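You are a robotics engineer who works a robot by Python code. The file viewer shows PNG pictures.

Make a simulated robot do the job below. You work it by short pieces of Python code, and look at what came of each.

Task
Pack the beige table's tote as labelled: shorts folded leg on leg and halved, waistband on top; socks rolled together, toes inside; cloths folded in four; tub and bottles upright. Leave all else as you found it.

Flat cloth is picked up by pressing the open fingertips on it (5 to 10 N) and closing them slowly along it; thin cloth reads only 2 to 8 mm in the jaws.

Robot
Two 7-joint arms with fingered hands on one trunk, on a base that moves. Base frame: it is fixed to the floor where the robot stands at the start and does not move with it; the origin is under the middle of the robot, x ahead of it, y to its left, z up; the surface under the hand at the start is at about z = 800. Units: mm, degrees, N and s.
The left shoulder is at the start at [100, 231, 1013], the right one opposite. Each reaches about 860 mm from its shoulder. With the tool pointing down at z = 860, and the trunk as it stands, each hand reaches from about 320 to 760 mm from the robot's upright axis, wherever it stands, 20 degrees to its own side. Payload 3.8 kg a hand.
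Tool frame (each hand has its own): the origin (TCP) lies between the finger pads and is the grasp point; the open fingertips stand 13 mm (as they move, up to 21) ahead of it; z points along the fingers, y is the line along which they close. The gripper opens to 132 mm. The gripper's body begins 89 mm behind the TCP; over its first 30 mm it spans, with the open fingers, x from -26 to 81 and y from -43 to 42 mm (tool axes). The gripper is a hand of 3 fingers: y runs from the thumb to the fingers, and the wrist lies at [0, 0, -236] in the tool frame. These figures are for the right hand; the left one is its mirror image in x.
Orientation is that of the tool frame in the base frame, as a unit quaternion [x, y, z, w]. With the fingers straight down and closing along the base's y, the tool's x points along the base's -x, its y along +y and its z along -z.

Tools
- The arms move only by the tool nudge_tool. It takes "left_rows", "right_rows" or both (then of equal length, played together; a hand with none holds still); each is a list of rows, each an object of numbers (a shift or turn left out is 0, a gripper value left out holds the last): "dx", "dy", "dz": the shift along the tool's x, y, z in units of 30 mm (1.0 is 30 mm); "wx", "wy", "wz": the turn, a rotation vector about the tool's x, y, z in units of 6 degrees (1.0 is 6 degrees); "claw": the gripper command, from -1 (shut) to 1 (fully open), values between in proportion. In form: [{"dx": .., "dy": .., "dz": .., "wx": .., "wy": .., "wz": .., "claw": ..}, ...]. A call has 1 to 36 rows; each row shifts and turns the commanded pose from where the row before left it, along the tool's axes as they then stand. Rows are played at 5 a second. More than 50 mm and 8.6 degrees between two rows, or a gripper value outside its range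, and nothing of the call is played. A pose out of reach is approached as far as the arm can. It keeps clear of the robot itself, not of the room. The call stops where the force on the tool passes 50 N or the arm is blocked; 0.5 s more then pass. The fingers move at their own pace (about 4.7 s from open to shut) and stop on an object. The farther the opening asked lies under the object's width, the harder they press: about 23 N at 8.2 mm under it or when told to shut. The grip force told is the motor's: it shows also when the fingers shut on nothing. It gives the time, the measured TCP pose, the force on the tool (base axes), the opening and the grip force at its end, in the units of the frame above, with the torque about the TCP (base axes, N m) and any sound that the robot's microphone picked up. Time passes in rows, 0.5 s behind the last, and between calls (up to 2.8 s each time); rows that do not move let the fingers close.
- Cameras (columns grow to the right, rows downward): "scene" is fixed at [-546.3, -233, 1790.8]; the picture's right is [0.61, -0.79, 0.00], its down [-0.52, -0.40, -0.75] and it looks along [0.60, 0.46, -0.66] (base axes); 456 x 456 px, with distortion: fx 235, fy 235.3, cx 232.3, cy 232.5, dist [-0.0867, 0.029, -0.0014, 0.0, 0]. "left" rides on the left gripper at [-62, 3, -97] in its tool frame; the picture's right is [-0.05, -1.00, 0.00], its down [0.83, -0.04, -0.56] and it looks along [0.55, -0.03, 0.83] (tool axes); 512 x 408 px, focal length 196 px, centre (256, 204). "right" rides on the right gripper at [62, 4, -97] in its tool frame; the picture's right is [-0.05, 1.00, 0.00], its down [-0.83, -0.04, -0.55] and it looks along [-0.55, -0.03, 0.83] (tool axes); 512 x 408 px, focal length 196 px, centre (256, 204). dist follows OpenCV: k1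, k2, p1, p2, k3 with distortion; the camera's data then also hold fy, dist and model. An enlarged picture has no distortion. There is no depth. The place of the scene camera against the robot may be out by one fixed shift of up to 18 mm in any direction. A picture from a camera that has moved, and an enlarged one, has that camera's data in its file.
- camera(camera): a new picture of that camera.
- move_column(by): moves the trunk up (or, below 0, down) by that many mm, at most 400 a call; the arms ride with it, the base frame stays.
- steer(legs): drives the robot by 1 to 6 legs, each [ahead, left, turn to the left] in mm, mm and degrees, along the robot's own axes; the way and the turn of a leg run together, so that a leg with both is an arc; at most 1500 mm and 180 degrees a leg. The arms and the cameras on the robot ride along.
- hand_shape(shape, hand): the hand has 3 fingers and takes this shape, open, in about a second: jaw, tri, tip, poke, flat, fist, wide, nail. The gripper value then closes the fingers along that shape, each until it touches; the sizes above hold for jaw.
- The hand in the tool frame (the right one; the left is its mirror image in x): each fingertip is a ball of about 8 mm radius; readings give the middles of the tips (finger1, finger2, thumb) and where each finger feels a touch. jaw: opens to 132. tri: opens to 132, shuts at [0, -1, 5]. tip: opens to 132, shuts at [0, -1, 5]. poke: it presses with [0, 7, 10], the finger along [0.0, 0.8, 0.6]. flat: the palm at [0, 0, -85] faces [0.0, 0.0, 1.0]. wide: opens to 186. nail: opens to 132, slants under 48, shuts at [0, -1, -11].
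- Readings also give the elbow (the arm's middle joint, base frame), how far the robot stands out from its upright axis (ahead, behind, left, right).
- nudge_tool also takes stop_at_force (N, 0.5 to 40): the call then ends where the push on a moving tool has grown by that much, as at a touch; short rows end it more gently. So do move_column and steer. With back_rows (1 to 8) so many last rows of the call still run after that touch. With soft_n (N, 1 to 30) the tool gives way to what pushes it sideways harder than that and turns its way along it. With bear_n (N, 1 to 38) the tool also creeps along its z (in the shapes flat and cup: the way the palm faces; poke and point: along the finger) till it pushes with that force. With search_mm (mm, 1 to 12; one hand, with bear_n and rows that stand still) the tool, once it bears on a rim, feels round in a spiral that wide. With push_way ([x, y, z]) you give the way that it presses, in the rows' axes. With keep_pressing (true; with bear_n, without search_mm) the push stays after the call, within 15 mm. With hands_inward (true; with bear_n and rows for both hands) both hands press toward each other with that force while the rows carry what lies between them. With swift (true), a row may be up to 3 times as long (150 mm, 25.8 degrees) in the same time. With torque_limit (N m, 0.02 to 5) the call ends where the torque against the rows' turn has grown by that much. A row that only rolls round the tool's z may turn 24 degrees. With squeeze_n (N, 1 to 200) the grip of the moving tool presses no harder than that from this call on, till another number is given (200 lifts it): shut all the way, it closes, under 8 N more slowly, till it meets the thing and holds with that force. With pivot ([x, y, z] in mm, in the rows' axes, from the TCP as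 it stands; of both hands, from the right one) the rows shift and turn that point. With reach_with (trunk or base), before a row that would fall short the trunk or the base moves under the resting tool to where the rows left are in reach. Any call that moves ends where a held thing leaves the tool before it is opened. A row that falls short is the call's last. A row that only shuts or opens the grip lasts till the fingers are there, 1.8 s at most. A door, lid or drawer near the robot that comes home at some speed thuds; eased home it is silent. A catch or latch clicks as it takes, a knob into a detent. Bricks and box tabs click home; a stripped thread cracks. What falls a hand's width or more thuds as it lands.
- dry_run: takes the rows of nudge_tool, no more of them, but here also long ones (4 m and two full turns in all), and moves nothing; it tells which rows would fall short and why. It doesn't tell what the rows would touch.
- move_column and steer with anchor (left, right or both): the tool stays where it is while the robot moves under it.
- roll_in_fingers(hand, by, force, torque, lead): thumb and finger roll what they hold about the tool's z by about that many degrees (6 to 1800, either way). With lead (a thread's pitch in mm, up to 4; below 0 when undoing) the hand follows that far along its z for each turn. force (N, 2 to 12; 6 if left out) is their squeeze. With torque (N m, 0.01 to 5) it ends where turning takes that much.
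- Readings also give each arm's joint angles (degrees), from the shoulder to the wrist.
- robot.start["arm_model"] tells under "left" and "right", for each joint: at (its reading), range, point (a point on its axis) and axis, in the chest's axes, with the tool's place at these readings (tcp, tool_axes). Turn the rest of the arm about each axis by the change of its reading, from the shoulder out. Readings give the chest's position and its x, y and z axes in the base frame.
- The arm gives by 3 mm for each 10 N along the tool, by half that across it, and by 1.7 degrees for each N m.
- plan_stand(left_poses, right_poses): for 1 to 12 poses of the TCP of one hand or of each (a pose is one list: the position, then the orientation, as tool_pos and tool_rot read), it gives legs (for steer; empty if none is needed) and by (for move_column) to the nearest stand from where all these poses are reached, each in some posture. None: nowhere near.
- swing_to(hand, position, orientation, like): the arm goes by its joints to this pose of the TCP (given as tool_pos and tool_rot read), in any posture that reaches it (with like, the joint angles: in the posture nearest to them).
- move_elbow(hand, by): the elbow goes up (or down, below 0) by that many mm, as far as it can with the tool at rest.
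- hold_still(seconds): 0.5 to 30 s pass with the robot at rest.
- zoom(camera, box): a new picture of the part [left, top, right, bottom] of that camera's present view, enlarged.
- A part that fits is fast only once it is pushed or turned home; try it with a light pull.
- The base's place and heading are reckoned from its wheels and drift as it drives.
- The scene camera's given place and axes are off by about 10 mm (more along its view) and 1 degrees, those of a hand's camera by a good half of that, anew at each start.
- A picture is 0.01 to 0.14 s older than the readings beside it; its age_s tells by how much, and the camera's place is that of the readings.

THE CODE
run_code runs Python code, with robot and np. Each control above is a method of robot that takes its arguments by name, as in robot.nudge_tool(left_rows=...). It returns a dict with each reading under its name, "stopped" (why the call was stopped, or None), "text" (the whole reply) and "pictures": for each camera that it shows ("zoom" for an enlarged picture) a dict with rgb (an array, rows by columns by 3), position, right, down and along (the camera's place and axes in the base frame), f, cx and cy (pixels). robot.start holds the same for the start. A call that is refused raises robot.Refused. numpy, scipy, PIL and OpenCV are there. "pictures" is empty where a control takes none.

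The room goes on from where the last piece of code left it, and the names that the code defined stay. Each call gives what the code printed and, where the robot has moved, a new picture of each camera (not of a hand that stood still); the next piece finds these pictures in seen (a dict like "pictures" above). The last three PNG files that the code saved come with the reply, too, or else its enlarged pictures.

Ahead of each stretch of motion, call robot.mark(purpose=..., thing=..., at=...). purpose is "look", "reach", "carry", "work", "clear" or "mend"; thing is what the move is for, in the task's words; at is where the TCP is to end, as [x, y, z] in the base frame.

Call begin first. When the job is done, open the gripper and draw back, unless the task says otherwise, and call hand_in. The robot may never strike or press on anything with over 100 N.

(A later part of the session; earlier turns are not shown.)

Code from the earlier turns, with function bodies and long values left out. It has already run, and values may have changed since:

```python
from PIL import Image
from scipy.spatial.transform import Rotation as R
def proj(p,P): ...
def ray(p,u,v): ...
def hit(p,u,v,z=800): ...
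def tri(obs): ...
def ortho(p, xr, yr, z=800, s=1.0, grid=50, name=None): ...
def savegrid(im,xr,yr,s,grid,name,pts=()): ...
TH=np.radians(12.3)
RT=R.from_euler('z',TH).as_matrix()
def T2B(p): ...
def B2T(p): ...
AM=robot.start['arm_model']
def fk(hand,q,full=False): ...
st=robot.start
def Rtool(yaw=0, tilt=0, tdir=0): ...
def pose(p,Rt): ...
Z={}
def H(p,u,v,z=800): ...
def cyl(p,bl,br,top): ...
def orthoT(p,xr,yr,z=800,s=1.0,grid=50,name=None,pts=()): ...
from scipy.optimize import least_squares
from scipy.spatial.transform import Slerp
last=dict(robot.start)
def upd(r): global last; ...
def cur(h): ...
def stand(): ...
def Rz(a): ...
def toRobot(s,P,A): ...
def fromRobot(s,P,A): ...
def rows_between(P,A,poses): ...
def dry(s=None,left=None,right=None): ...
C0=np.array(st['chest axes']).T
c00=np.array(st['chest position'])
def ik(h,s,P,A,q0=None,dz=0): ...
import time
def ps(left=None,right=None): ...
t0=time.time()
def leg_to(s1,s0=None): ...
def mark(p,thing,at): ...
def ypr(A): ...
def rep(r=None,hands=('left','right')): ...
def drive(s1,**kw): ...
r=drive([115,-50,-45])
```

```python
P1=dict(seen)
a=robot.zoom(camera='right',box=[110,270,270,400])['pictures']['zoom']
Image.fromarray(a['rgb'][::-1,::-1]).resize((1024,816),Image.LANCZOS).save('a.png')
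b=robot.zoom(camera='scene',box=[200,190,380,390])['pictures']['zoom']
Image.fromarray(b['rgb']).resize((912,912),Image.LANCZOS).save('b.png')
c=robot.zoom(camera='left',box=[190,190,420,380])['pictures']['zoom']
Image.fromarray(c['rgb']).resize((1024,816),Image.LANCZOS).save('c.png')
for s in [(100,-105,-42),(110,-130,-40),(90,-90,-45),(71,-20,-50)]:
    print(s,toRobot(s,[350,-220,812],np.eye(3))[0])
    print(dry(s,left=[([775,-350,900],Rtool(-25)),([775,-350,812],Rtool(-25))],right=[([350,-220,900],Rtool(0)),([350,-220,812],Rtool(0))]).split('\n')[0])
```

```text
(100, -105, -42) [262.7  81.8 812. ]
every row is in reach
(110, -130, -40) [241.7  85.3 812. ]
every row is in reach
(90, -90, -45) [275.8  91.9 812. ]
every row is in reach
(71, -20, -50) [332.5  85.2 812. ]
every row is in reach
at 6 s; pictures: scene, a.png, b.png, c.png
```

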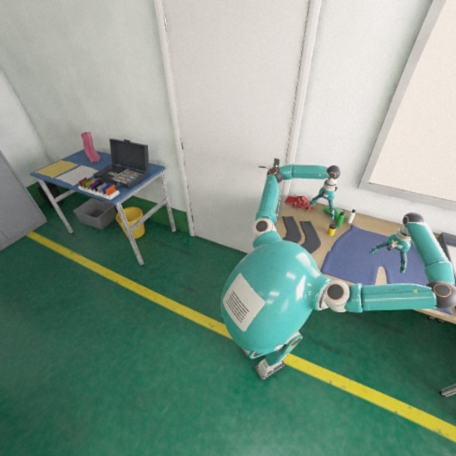

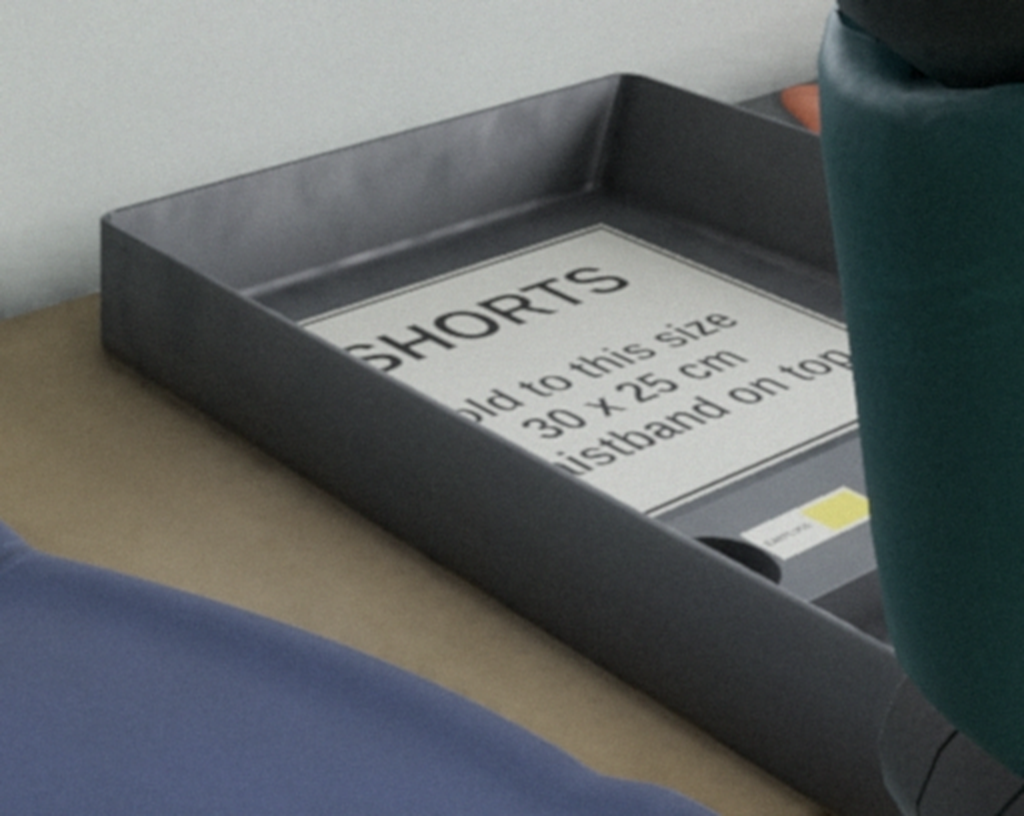

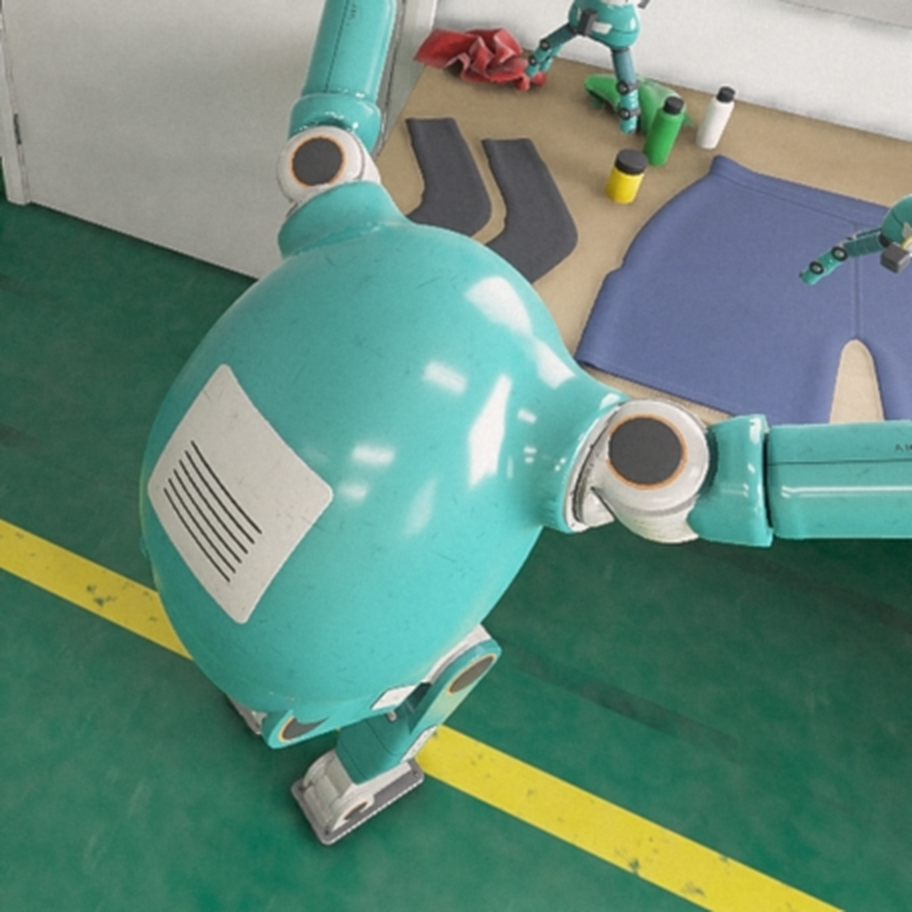

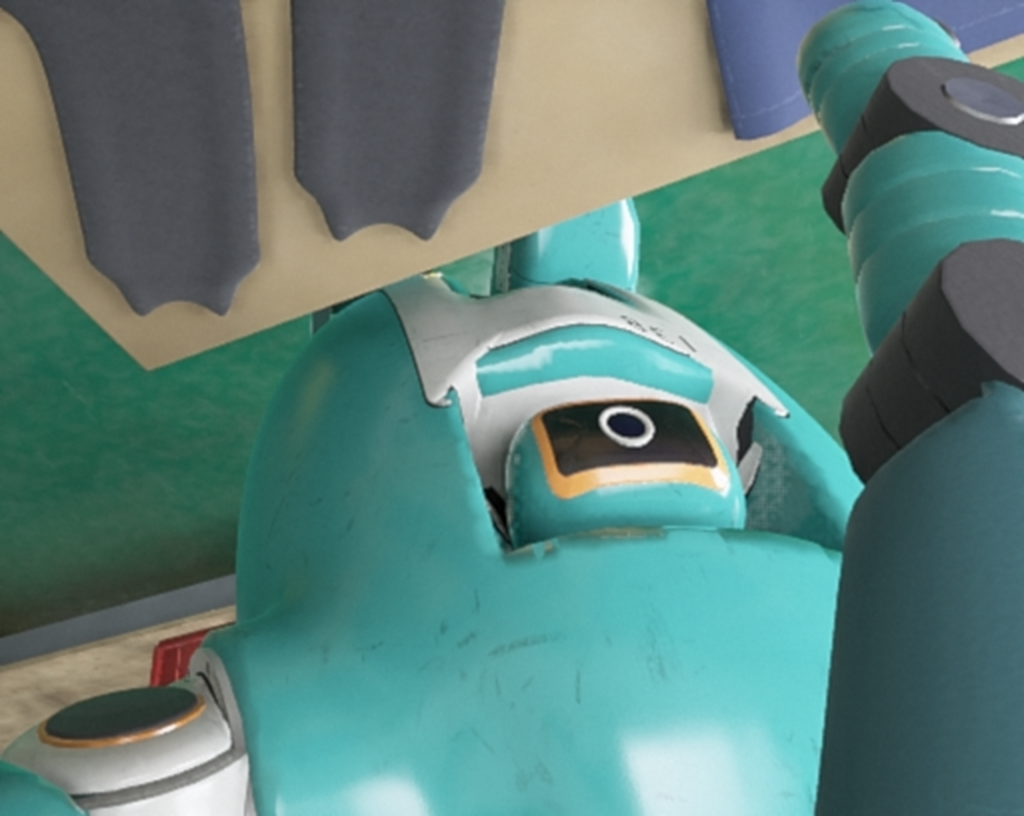

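```python
from scipy.interpolate import PchipInterpolator
CLAW={'left':132.,'right':132.}
def path(h,wps,n=None,step=40,astep=7.5,ease=True,start=None):
    """wps: list of (P,A[,opening]); returns a smooth list of poses"""
    P0,A0=cur(h) if start is None else start
    Ps=[P0]+[np.asarray(w[0],float) for w in wps]; As=[A0]
    ws=[CLAW[h]]
    for w in wps:
        As.append(As[-1] if w[1] is None else w[1]); ws.append(w[2] if len(w)>2 and w[2] is not None else ws[-1])
    seg=[max(np.linalg.norm(Ps[i+1]-Ps[i])/step,R.from_matrix(As[i].T@As[i+1]).magnitude()*57.3/astep,0.3) for i in range(len(wps))]
    T=np.r_[0,np.cumsum(seg)]
    fp=PchipInterpolator(T,np.array(Ps)) if len(Ps)>2 else (lambda t:Ps[0]+(Ps[1]-Ps[0])*t/T[-1])
    fr=Slerp(T,R.from_matrix(np.array(As)))
    # re-time by true length
    tt=np.linspace(0,T[-1],400); pp=np.array([fp(t) for t in tt]); rr=fr(tt)
    ds=np.maximum(np.linalg.norm(np.diff(pp,axis=0),axis=1)/step,(rr[:-1].inv()*rr[1:]).magnitude()*57.3/astep)+1e-6
    Sx=np.r_[0,np.cumsum(ds)]
    need=int(np.ceil(Sx[-1]+(1.2 if ease and Sx[-1]>1.5 else 0)))
    if n is None: n=max(need,1)
    wts=np.ones(n)
    if ease and n>=3: wts[0]=0.5; wts[-1]=0.35
    ss=np.cumsum(wts)/wts.sum()*Sx[-1]
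    ts=np.minimum(np.interp(ss,Sx,tt),T[-1])
    return [(np.array(fp(t)),fr(t).as_matrix(),float(np.interp(t,T,ws))) for t in ts]
def play(left=None,right=None,check=True,**kw):
    rows={}
    for h,p in (('left',left),('right',right)):
        if p is not None: rows[h]=rows_between(*cur(h),p)
    if check:
        t=robot.dry_run(**{h+'_rows':v[:36] for h,v in rows.items()})['text']
        if 'every row is in reach' not in t: print('DRY:',t); raise RuntimeError('not in reach')
    r=upd(robot.nudge_tool(**{h+'_rows':v for h,v in rows.items()},**kw))
    for h,p in (('left',left),('right',right)):
        if p is not None:
            for q in p:
                if len(q)>2 and q[2] is not None: CLAW[h]=q[2]
    return r
def go(left=None,right=None,step=40,astep=7.5,n=None,ease=True,**kw):
    W={h:w for h,w in (('left',left),('right',right)) if w is not None}
    if n is None: n=max(len(path(h,w,step=step,astep=astep,ease=ease)) for h,w in W.items())
    Pp={h:path(h,w,n=n,step=step,astep=astep,ease=ease) for h,w in W.items()}
    if n<=36: return play(**Pp,**kw)
    k=n//2
    r=play(**{h:p[:k] for h,p in Pp.items()},**kw)
    if r['stopped']: return r
    return play(**{h:p[k:] for h,p in Pp.items()},**kw)
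mark('reach','shorts',[350,-225,812])
r=drive([85,-95,-46]); rep(r)
```

```text
t 7.5 stopped: None []
  left [ 546.6 -310.5 1014.4] yaw/tilt/dir [-46.    0.1 -29.2] w 132.0 g 0.0 F [ 0.  -0.3 -0.1] q [154.  74. -89. 100. -58. 102. -30.]
  right [ 233.  -593.1 1001.5] yaw/tilt/dir [-46.3   0.3 -74.3] w 132.0 g 0.0 F [-0.2 -0.1 -0.2] q [ 154.   83.  -90.  105.  120. -102.  -34.]
  stand [ 82.  -92.  -45.9]
at 7 s; pictures: scene, right, left
```

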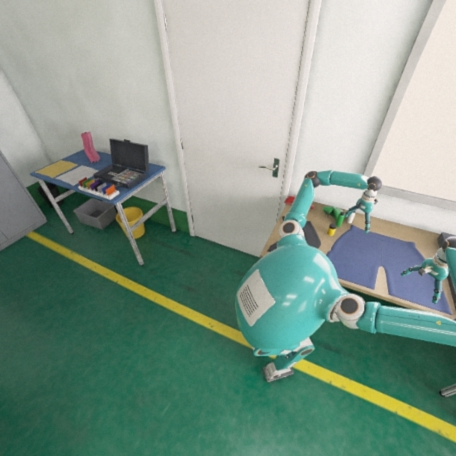

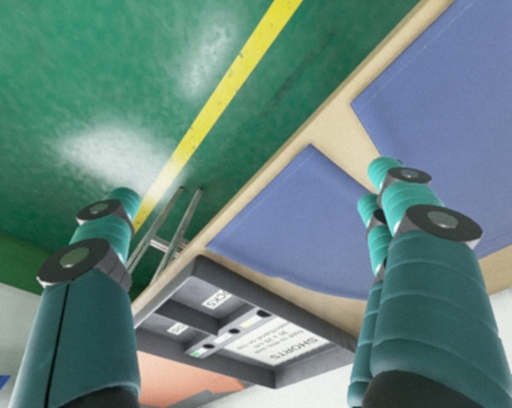

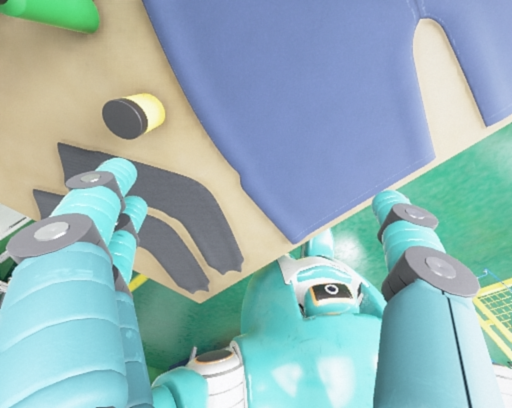

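```python
P2=dict(seen)
a=robot.zoom(camera='right',box=[130,250,300,390])['pictures']['zoom']; Z['tote1']=a
Image.fromarray(a['rgb'][::-1,::-1]).resize((1024,816),Image.LANCZOS).save('a.png')
orthoT(P2['right'],(250,1050),(-1350,-150),z=805,s=1.0,name='o1.png')
orthoT(P2['left'],(250,850),(-700,200),z=805,s=1.2,name='o2.png');
```

```text
at 7 s; pictures: a.png, o1.png, o2.png
```

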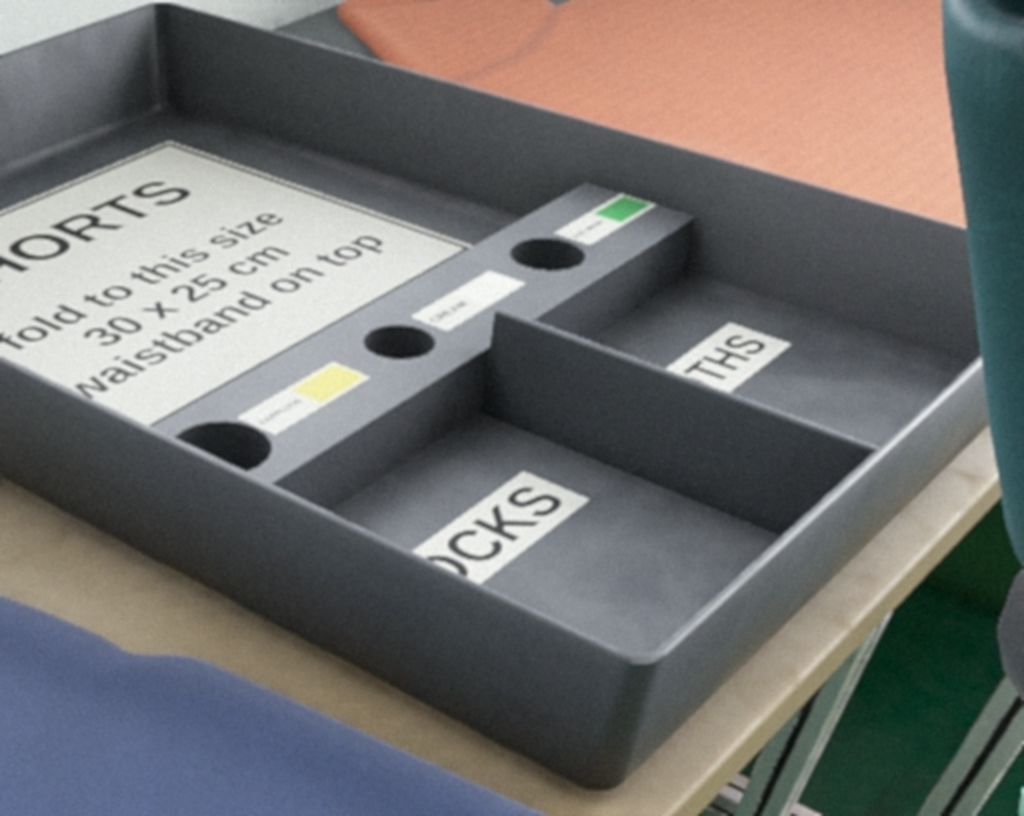

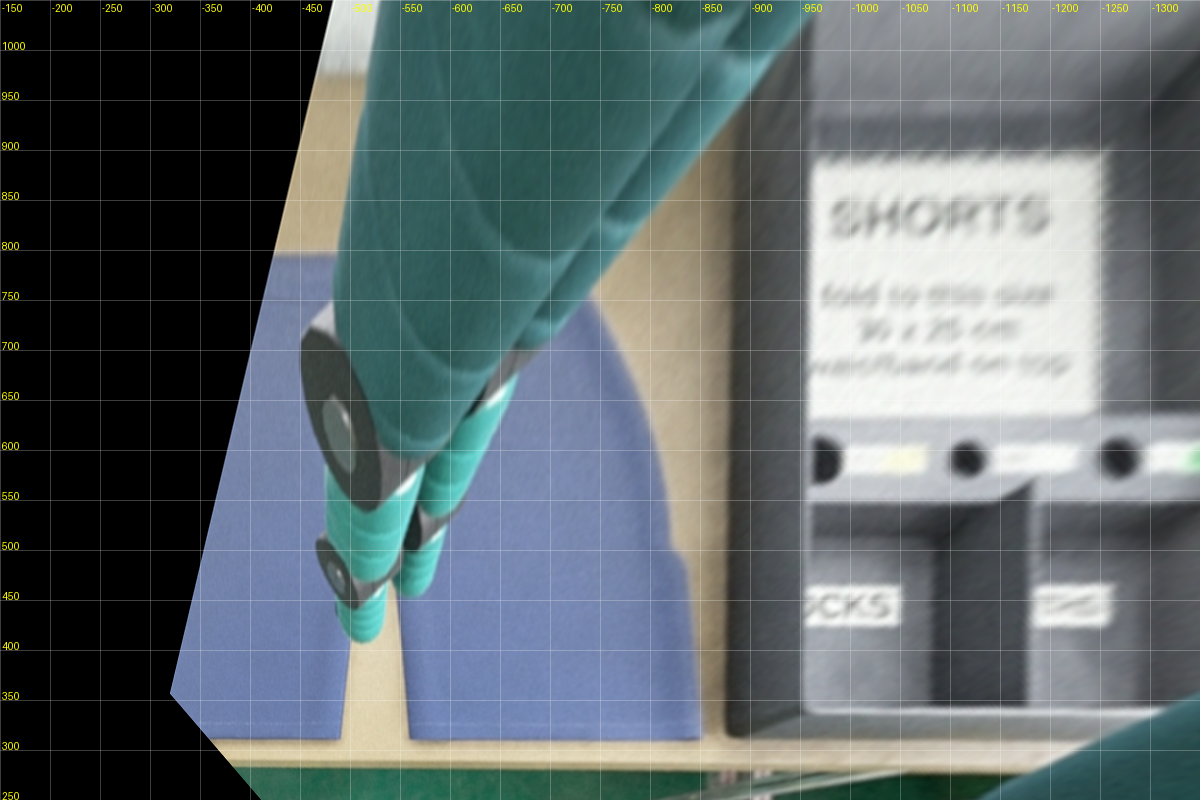

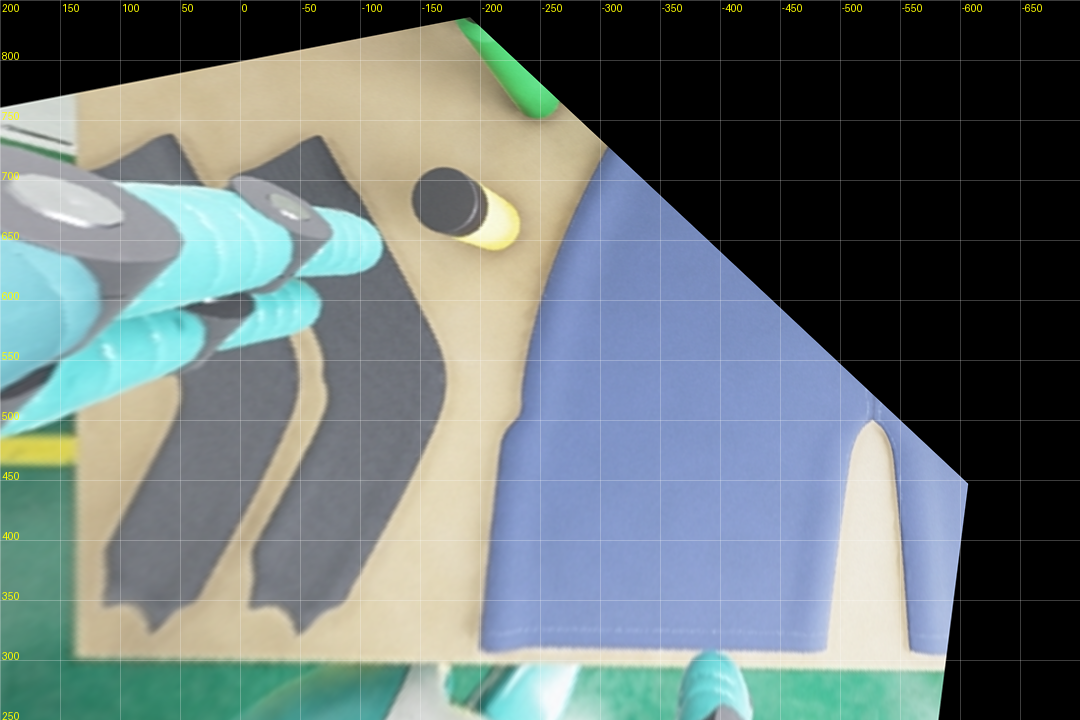

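```python
mark('reach','shorts',[345,-225,812])
r=go(left=[([720,-360,950],Rtool(-28),85),([765,-358,890],Rtool(-25),66)],right=[([330,-380,950],Rtool(-18),90),([345,-228,870],Rtool(-5),66)],n=14)
rep(r); print(r['left_fingertips'],r['right_fingertips'],r['left_elbow'],r['right_elbow'])
```

```text
t 10.9 stopped: None []
  left [ 765.2 -357.8  890.1] yaw/tilt/dir [ -25.     0.2 -153.7] w 62.2 g 0.0 F [0.  0.1 0.2] q [135.  63. -96.  56. -70.  93. -49.]
  right [ 345.4 -228.   870.2] yaw/tilt/dir [ -5.    0.2 -98.6] w 65.8 g 0.1 F [0. 0. 0.] q [153.  28. -83. 115. 116. -75. -16.]
  stand [ 82.  -92.2 -45.9]
[[-11.7, 38.6, 5.3], [12.1, 37.8, 5.2], [0.5, -40.6, 4.2]] [[11.8, 40.2, 4.9], [-12.4, 40.4, 4.9], [0.3, -42.1, 4.0]] [626.0, 36.0, 1101.0] [317.9, -432.1, 1172.1]
at 11 s; pictures: scene, right, left
```

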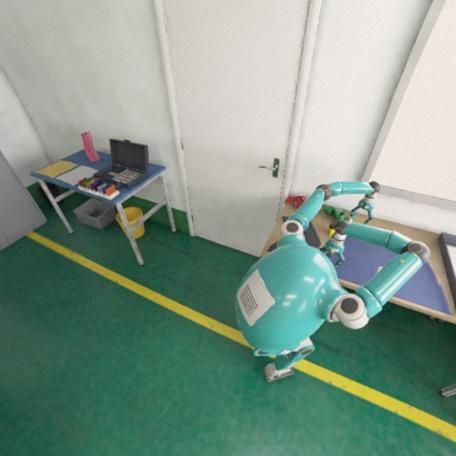

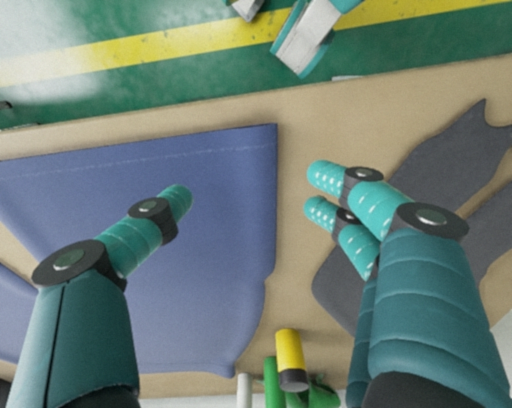

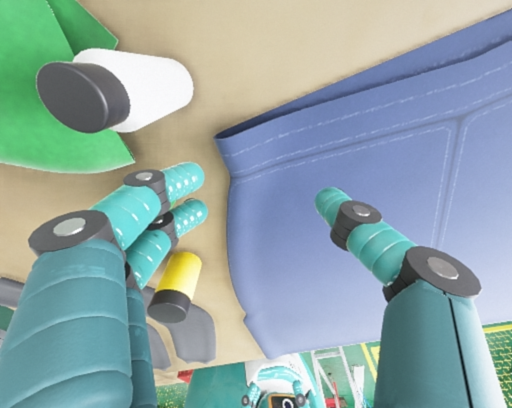

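```python
P3=dict(seen)
def tips(h):
    P,A=cur(h); return [P+A@np.array(t) for t in last[h+'_fingertips']]
def toolhit(h,p,u,v,x):
    P,A=cur(h); o=A.T@(B2T(p['position'])-P); d=A.T@B2T(ray(p,u,v)); return o+d*(x-o[0])/d[0]
for nm,uv,x in [('thumb tip',(178,198),0),('thumb j2',(149,208),10),('thumb j1',(70,260),13),('f tip',(322,175),12),('f j2',(362,173),22),('f j1',(431,217),25)]:
    print(nm,toolhit('right',P3['right'],*uv,x))
orthoT(P3['right'],(270,520),(-400,-100),z=808,s=3,grid=25,name='o1.png',pts=tips('right'))
orthoT(P3['left'],(650,950),(-600,-180),z=808,s=2.5,grid=25,name='o2.png',pts=tips('left'));
p=P3['left']
print('white top',H(p,72,97,900),'base',H(p,168,88,800))
print('tub top',H(p,170,306,869),H(P3['right'],292,385,869))
print(tri([(P3['left'],170,307),(P2['left'],124,118)]))
print(B2T(tri([(P3['left'],170,307),(P2['left'],124,118)])[0]))
X,e=tri([(P3['right'],277,124),(P2['left'],293,243)]);print('hem corner',B2T(X),e)
```

```text
thumb tip [  0.  -48.4   6.8]
thumb j2 [ 10.  -51.8 -18.3]
thumb j1 [ 13.  -62.2 -52.8]
f tip [12.  39.4  5.1]
f j2 [ 22.   50.7 -15.1]
f j1 [ 25.   53.3 -52.4]
white top [ 842.9 -311.4  900. ] base [ 840.5 -310.2  800. ]
tub top [ 658.6 -211.   869. ] [ 697.3 -218.9  869. ]
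(array([693.8, -69.4, 873.6]), [0.5900492996728279, 0.590049299672705])
[ 663.1 -215.6  873.6]
hem corner [ 317.9 -205.9  810.2] [1.4874645830863145, 1.4874645830863704]
at 11 s; pictures: o1.png, o2.png
```

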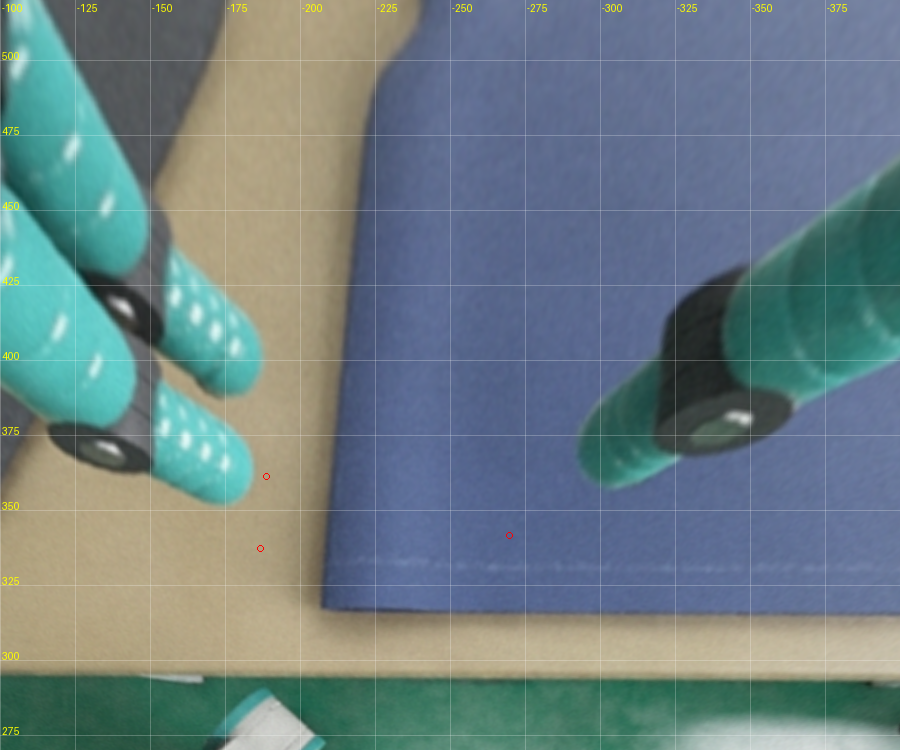

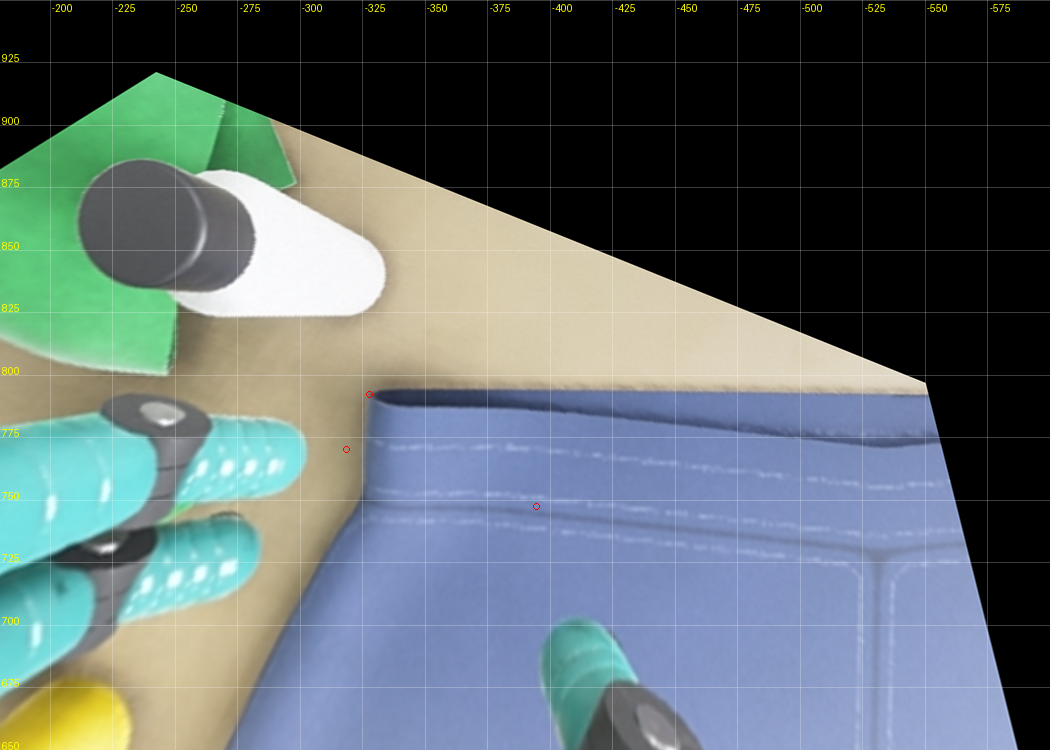

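```python
mark('reach','shorts',[347,-236,813])
AL=Rtool(-15,1.2,-105); AR=Rtool(-5,1.2,-95)
r=go(left=[([760,-349,850],AL),([760,-349,824],AL)],right=[([347,-236,845],AR),([347,-236,824],AR)],n=5)
rep(r)
def still(h,n,w=None):
    P,A=cur(h); return [(P,A,w)]*n
r=play(left=still('left',6),right=still('right',6),bear_n=6,check=False)
print(r['text']); rep(r)
```

```text
t 12.3 stopped: None []
  left [ 760.  -349.1  824.2] yaw/tilt/dir [ -15.2    1.2 -109.4] w 65.2 g 0.1 F [0.  0.1 0.2] q [129.  67. -97.  65. -71.  84. -36.]
  right [ 347.7 -235.   824.2] yaw/tilt/dir [ -4.8   0.7 -80.1] w 66.0 g 0.3 F [0.  0.  0.1] q [150.  26. -88. 117. 110. -71. -14.]
  stand [ 82.  -92.2 -45.9]
t: 13.7
left_tool_pos: [817.0, -179.6, 817.6]
left_tool_rot: [0.025, 1.0, -0.011, 0.001]
left_ft_force: [0.6, 0.5, 4.9]
left_mean force: [0.19, 0.29, 2.78]
left_wrist_torque: [0.02, 0.02, -0.02]
left_gripper_width: 65.4
left_gripper_force: 0.1
left_shape: jaw
left_fingertips: [[-11.7, 41.0, 4.7], [11.6, 41.8, 4.7], [-0.2, -43.1, 4.0]]
left_touch: [[-9.9, 42.1, 14.0], [12.1, 42.0, 13.9], -]
left_joint angles: [128.6, 67.0, -97.3, 65.2, -71.1, 83.2, -35.7]
left_elbow: [634.0, 60.0, 1075.0]
right_tool_pos: [389.1, -156.1, 815.5]
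right_tool_rot: [-0.065, 0.998, -0.005, 0.003]
right_ft_force: [-0.9, -0.1, 8.3]
right_mean force: [0.11, -0.13, 1.38]
right_wrist_torque: [0.02, 0.0, 0.05]
right_gripper_width: 66.0
right_gripper_force: 0.2
right_shape: jaw
right_fingertips: [[12.5, 41.3, 5.1], [-12.4, 40.4, 4.9], [0.3, -42.1, 4.0]]
right_touch: [[9.7, 42.0, 14.3], [-12.9, 41.4, 14.0], -]
right_joint angles: [148.8, 25.7, -89.0, 117.2, 109.0, -69.9, -13.1]
right_elbow: [331.8, -431.9, 1147.2]
left joints allow a turn about the tool's z of: [130.0, -210.0]
right joints allow a turn about the tool's z of: [190.0, -160.0]
trunk travel left (down, up): [-295.0, 186.0]
robot x, y, heading: [99.8, -72.6, -33.6]
stands out: [730.0, 290.0, 480.0, 300.0]
chest position: [148.3, -107.8, 997.1]
chest axes: [[0.6995, -0.4665, -0.5413], [0.555, 0.8319, 0.0003], [0.4502, -0.3006, 0.8408]]
stops so far: 1
t 13.7 stopped: None []
  left [ 760.  -349.5  817.6] yaw/tilt/dir [-15.2   1.3 -98.5] w 65.4 g 0.1 F [0.6 0.5 4.9] q [129.  67. -97.  65. -71.  83. -36.]
  right [ 346.9 -235.4  815.5] yaw/tilt/dir [ -4.8   0.7 -67.6] w 66.0 g 0.2 F [-0.9 -0.1  8.3] q [149.  26. -89. 117. 109. -70. -13.]
  stand [ 82.  -92.2 -45.9]
at 14 s; pictures: scene, right, left
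```

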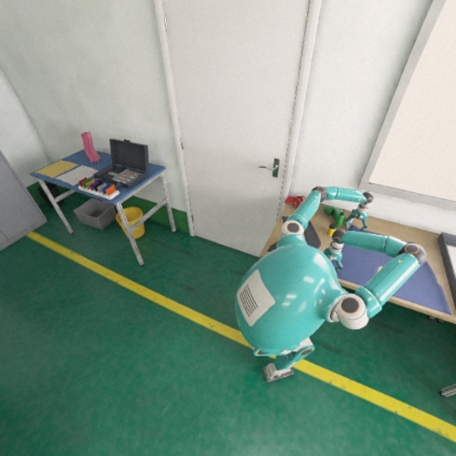

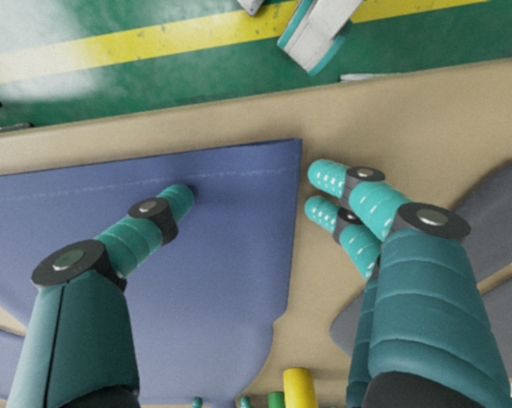

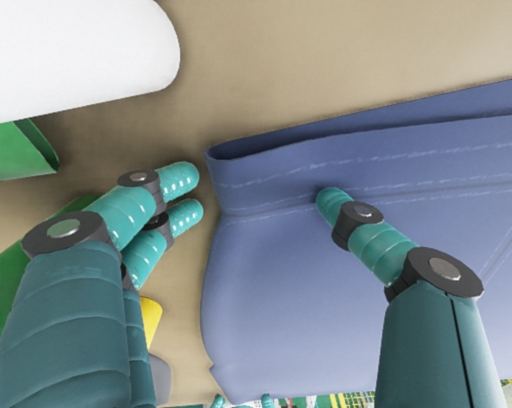

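```python
def pinch_rows(h,shift=0.6,dw=6,hold=3,Aend=None):
    P,A=cur(h); w0=CLAW[h]; n=int(np.ceil(w0/dw)); out=[]
    ydir=A[:,1].copy(); ydir[2]=0; ydir/=np.linalg.norm(ydir)
    Aend=A if Aend is None else Aend
    sl=Slerp([0,1],R.from_matrix([A,Aend]))
    for i in range(1,n+1):
        w=w0*(1-i/n); out.append((P-ydir*shift*(w0-w)/2,sl(min(1,i/2)).as_matrix(),w))
    return out+[out[-1]]*hold
mark('work','shorts',[345,-255,815])
r=play(left=pinch_rows('left',Aend=Rtool(-15)),right=pinch_rows('right',Aend=Rtool(-5,0.3,85)),bear_n=6,check=False)
rep(r); print([l for l in r['text'].split('\n') if 'touch' in l or 'fingertips' in l])
```

```text
t 17.0 stopped: None []
  left [ 754.8 -367.4  815.4] yaw/tilt/dir [-14.9   0.3  49.8] w 12.6 g 22.4 F [-0.1  2.2  6.4] q [129.  63. -97.  61. -72.  84. -35.]
  right [ 345.  -254.3  813.5] yaw/tilt/dir [  -5.1    0.3 -143.7] w 10.4 g 23.0 F [1.  1.1 6.5] q [147.  29. -90. 118. 109. -70. -15.]
  stand [ 82.  -92.2 -45.9]
['left_fingertips: [[-12.6, 12.3, 3.5], [12.2, 11.7, 4.4], [0.5, -7.3, 0.8]]', 'left_touch: [[-11.2, 10.1, 12.7], [14.5, 9.8, 13.8], -]', 'right_fingertips: [[11.6, 8.9, 3.0], [-12.2, 9.6, 3.2], [0.0, -5.2, -0.1]]']
at 17 s; pictures: scene, right, left
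```

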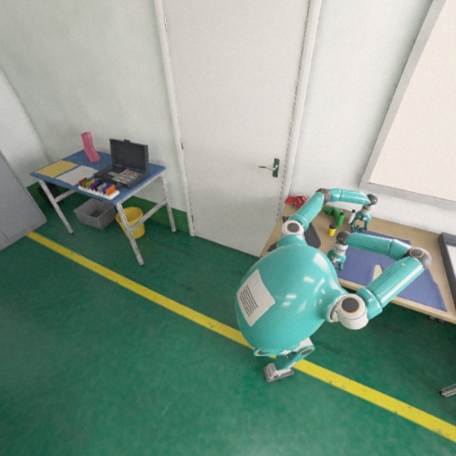

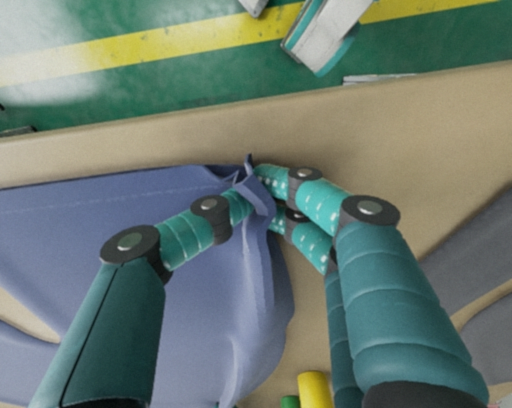

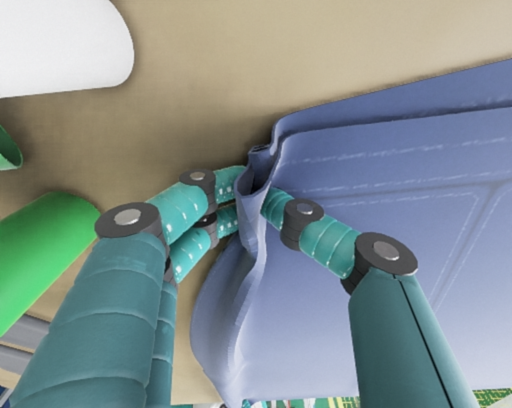

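```python
mark('work','shorts',[345,-400,975])
r=go(left=[([755,-378,845],Rtool(-13)),([755,-412,880],Rtool(-10)),([752,-455,905],Rtool(-6,5,-45))],
     right=[([345,-268,865],Rtool(-4)),([345,-325,935],Rtool(-3)),([345,-400,975],Rtool(-2))],n=12)
rep(r)
z=robot.zoom(camera='scene',box=[306,190,456,340])
```

```text
t 19.9 stopped: None []
  left [ 752.8 -455.8  902.2] yaw/tilt/dir [ -5.9   5.  -45.6] w 11.2 g 23.2 F [-0.5  0.1 -0.7] q [135.  44. -96.  31. -71.  92. -34.]
  right [ 345.  -401.5  971.6] yaw/tilt/dir [ -2.4   0.4 154.2] w 6.8 g 22.5 F [ 0.4 -0.1 -0.4] q [150.  53. -80. 107. 123. -93. -46.]
  stand [ 82.  -92.2 -45.9]
at 21 s; pictures: scene, right, left, 076_zoom.png
```

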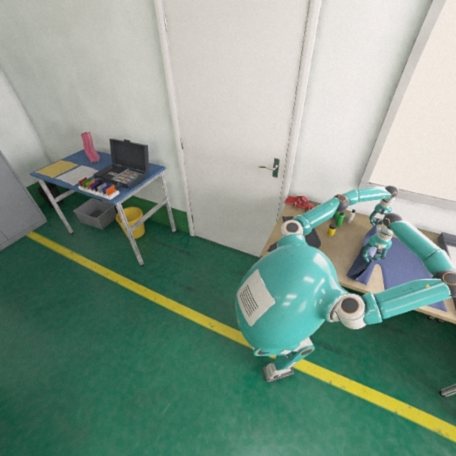

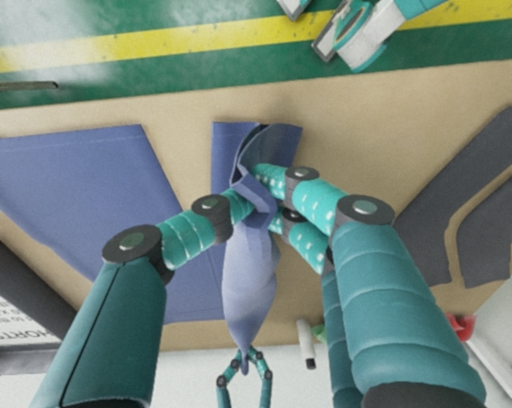

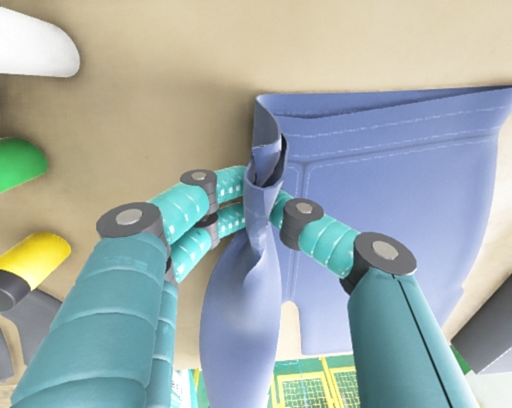

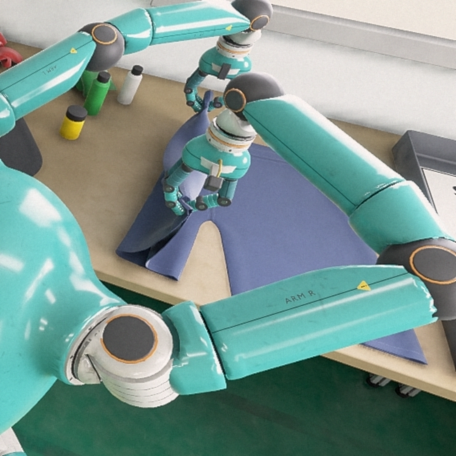

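```python
def stand_for(PL,PR):
    """stand that rigidly carries both hands nearest to PL, PR (xy)"""
    s=stand(); a=cur('left')[0][:2]; b=cur('right')[0][:2]
    PL=np.array(PL,float);PR=np.array(PR,float)
    d=np.degrees(np.arctan2(*(PL-PR)[::-1])-np.arctan2(*(a-b)[::-1]))
    M=Rz(d)[:2,:2]; c=(a+b)/2; c2=(PL+PR)/2
    return np.r_[c2+M@(s[:2]-c),s[2]+d]
s1=stand_for([754,-595],[345,-625]); print(s1)
s2=(130,-470,-36)
print(dry(s2,left=[([754,-595,902],Rtool(6,5,-35))],right=[([345,-625,972],Rtool(10))]).split('\n')[0])
print(dry(s2,left=[([754,-595,902],Rtool(6,5,-35)),([754,-650,880],Rtool(10,40,90)),([754,-670,830],Rtool(12,30,90))],right=[([345,-625,972],Rtool(10)),([345,-700,950],Rtool(5,40,90)),([345,-780,840],Rtool(5,20,90))]).split('\n')[0])
mark('work','shorts',[345,-625,972])
r=drive(s1); rep(r)
z=robot.zoom(camera='scene',box=[306,190,456,340])
```

```text
[  23.8 -375.9  -34.1]
every row is in reach
every row is in reach
t 23.7 stopped: None []
  left [ 755.3 -591.   901.8] yaw/tilt/dir [  6.1   4.9 -33.8] w 10.4 g 23.3 F [-0.7  0.  -0.5] q [135.  44. -96.  30. -71.  92. -34.]
  right [ 345.1 -621.9  971.8] yaw/tilt/dir [ 9.5  0.3 62. ] w 6.6 g 22.9 F [ 0.4  0.1 -0.4] q [150.  54. -80. 108. 122. -93. -46.]
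  stand [  27.6 -377.1  -34.1]
at 24 s; pictures: scene, right, left, 081_zoom.png
```

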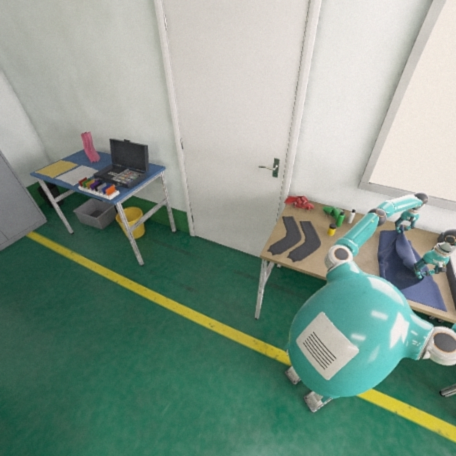

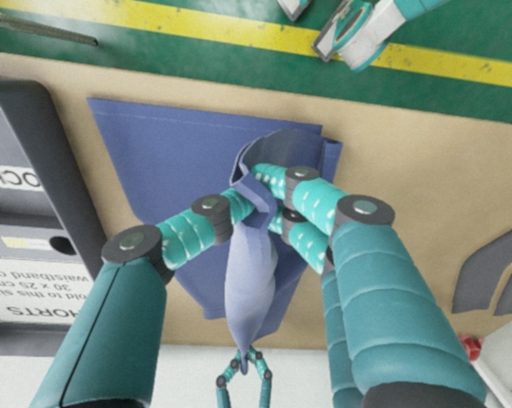

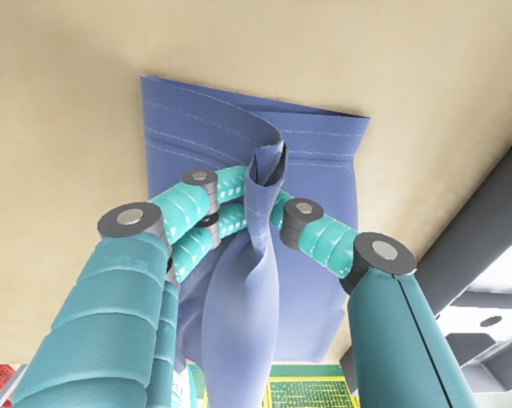

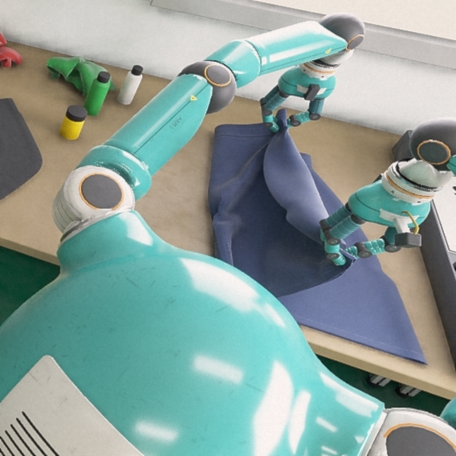

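```python
mark('work','shorts',[345,-622,972])
r=drive((130,-470,-36),anchor='both'); rep(r)
P4=dict(seen)
```

```text
t 27.8 stopped: None []
  left [ 753.3 -591.7  901.9] yaw/tilt/dir [  5.9   5.2 -33.7] w 10.4 g 22.9 F [-0.6  0.  -0.5] q [140.  78. -95.  92. -73.  88.  -6.]
  right [ 343.1 -620.8  971. ] yaw/tilt/dir [ 9.4  0.5 62. ] w 6.6 g 22.9 F [ 0.5  0.2 -0.4] q [158.  48. -74. 124. 131. -84. -25.]
  stand [ 130.2 -469.   -35.9]
at 28 s; pictures: scene
```

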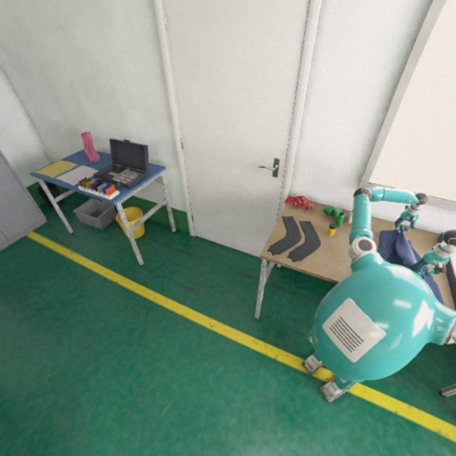

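```python
def cam(h): return robot.camera(camera=h)['pictures'][h]
pl=cam('left');pr=cam('right')
orthoT(pr,(270,870),(-950,-400),z=808,s=1.6,grid=50,name='o1.png',pts=tips('right'))
orthoT(pl,(400,900),(-950,-400),z=808,s=1.6,grid=50,name='o2.png',pts=tips('left'));
```

```text
at 28 s; pictures: o1.png, o2.png
```

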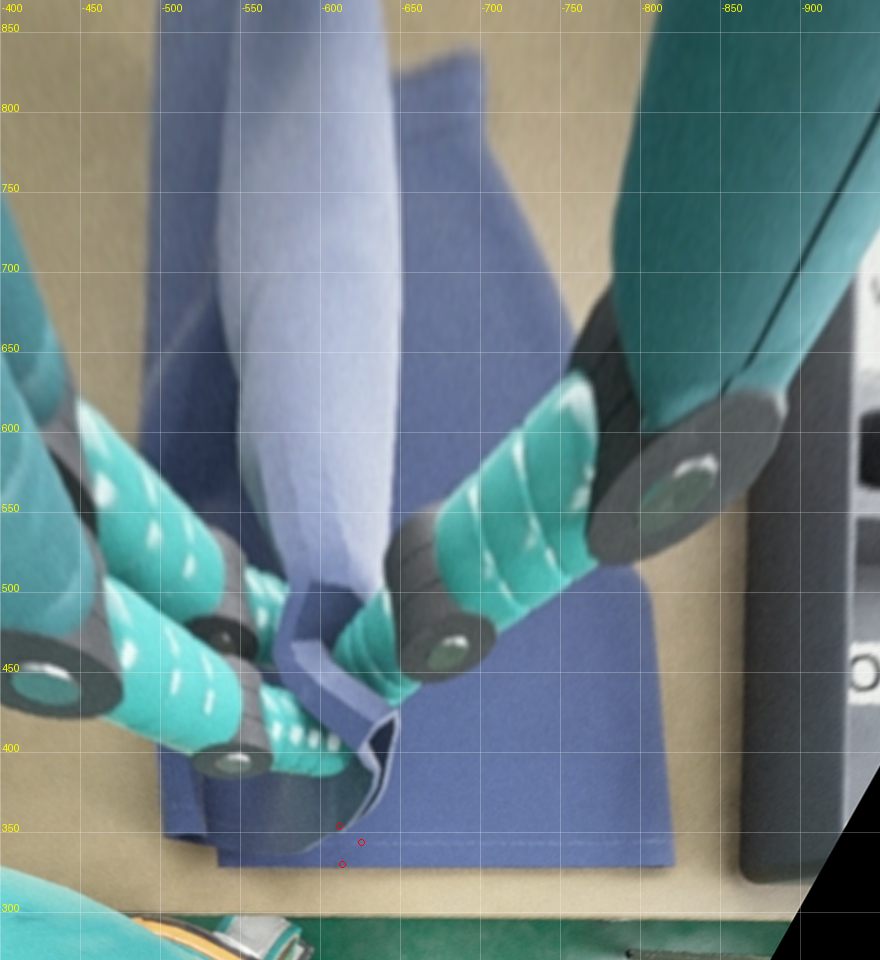

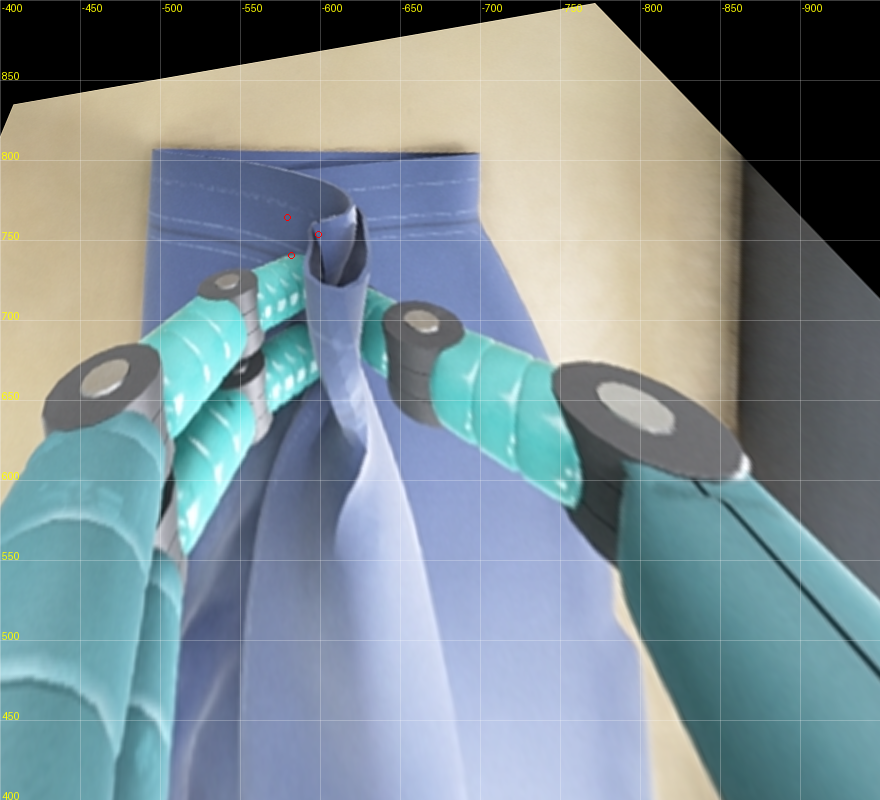

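```python
mark('work','shorts',[355,-735,890])
r=go(left=[([757,-607,892],Rtool(8,30,90)),([760,-626,866],Rtool(10,52,95))],
     right=[([348,-670,955],Rtool(7,30,90)),([353,-725,900],Rtool(5,50,95))],n=11)
rep(r)
z=robot.zoom(camera='scene',box=[356,190,456,290])
```

```text
DRY: left hand would fall short: row 10, 11 (row 10: joint 3, 6 at its end (1 is at the shoulder); short by 9.0 mm and 5.0 degrees; no clear posture reaches the last pose from here; it does with the base 100.0 mm ahead and 0.0 to the left; it does with the tool turned by [-28.0, -10.0, -2.0] degrees about the base axes; with reach_with the robot looks for a place from which the rows are in reach)
left fingertips at the last pose, as now bent (base frame): [[883.0, -437.0, 873.0], [861.0, -445.0, 871.0], [877.0, -453.0, 860.0]]
right fingertips at the last pose, as now bent (base frame): [[486.0, -629.0, 904.0], [509.0, -622.0, 903.0], [500.0, -636.0, 896.0]]
Traceback (most recent call last):
  File "code23", line 3, in <module>
    r=go(left=[([757,-607,892],Rtool(8,30,90)),([760,-626,866],Rtool(10,52,95))],
  File "code13", line 43, in go
    if n<=36: return play(**Pp,**kw)
                     ~~~~^^^^^^^^^^^
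  File "code13", line 32, in play
    if 'every row is in reach' not in t: print('DRY:',t); raise RuntimeError('not in reach')
                                                          ^^^^^^^^^^^^^^^^^^^^^^^^^^^^^^^^^^
RuntimeError: not in reach
at 28 s; pictures: scene
```

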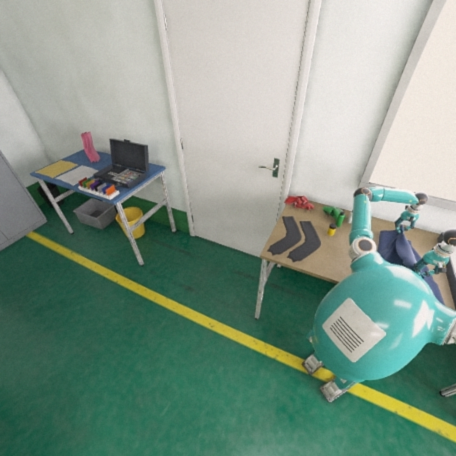

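```python
r=go(left=[([757,-607,892],Rtool(8,24,80)),([760,-626,866],Rtool(10,43,85))],
     right=[([348,-670,955],Rtool(7,30,90)),([353,-725,900],Rtool(5,50,95))],n=11)
rep(r)
z=robot.zoom(camera='scene',box=[356,190,456,290])
```

```text
t 30.7 stopped: None []
  left [ 759.5 -626.5  865.9] yaw/tilt/dir [15.1 42.9 84.9] w 9.0 g 23.0 F [-0.6  0.   0.1] q [ 138.   34. -120.   44.  -70.  115.  -17.]
  right [ 352.8 -725.6  899.3] yaw/tilt/dir [ 5.5 50.  95.1] w 6.6 g 22.9 F [ 0.3  0.  -0.6] q [108.  79. -62. 122. 144. -72. -69.]
  stand [ 130.3 -469.   -35.9]
at 31 s; pictures: scene, right, left, 091_zoom.png
```

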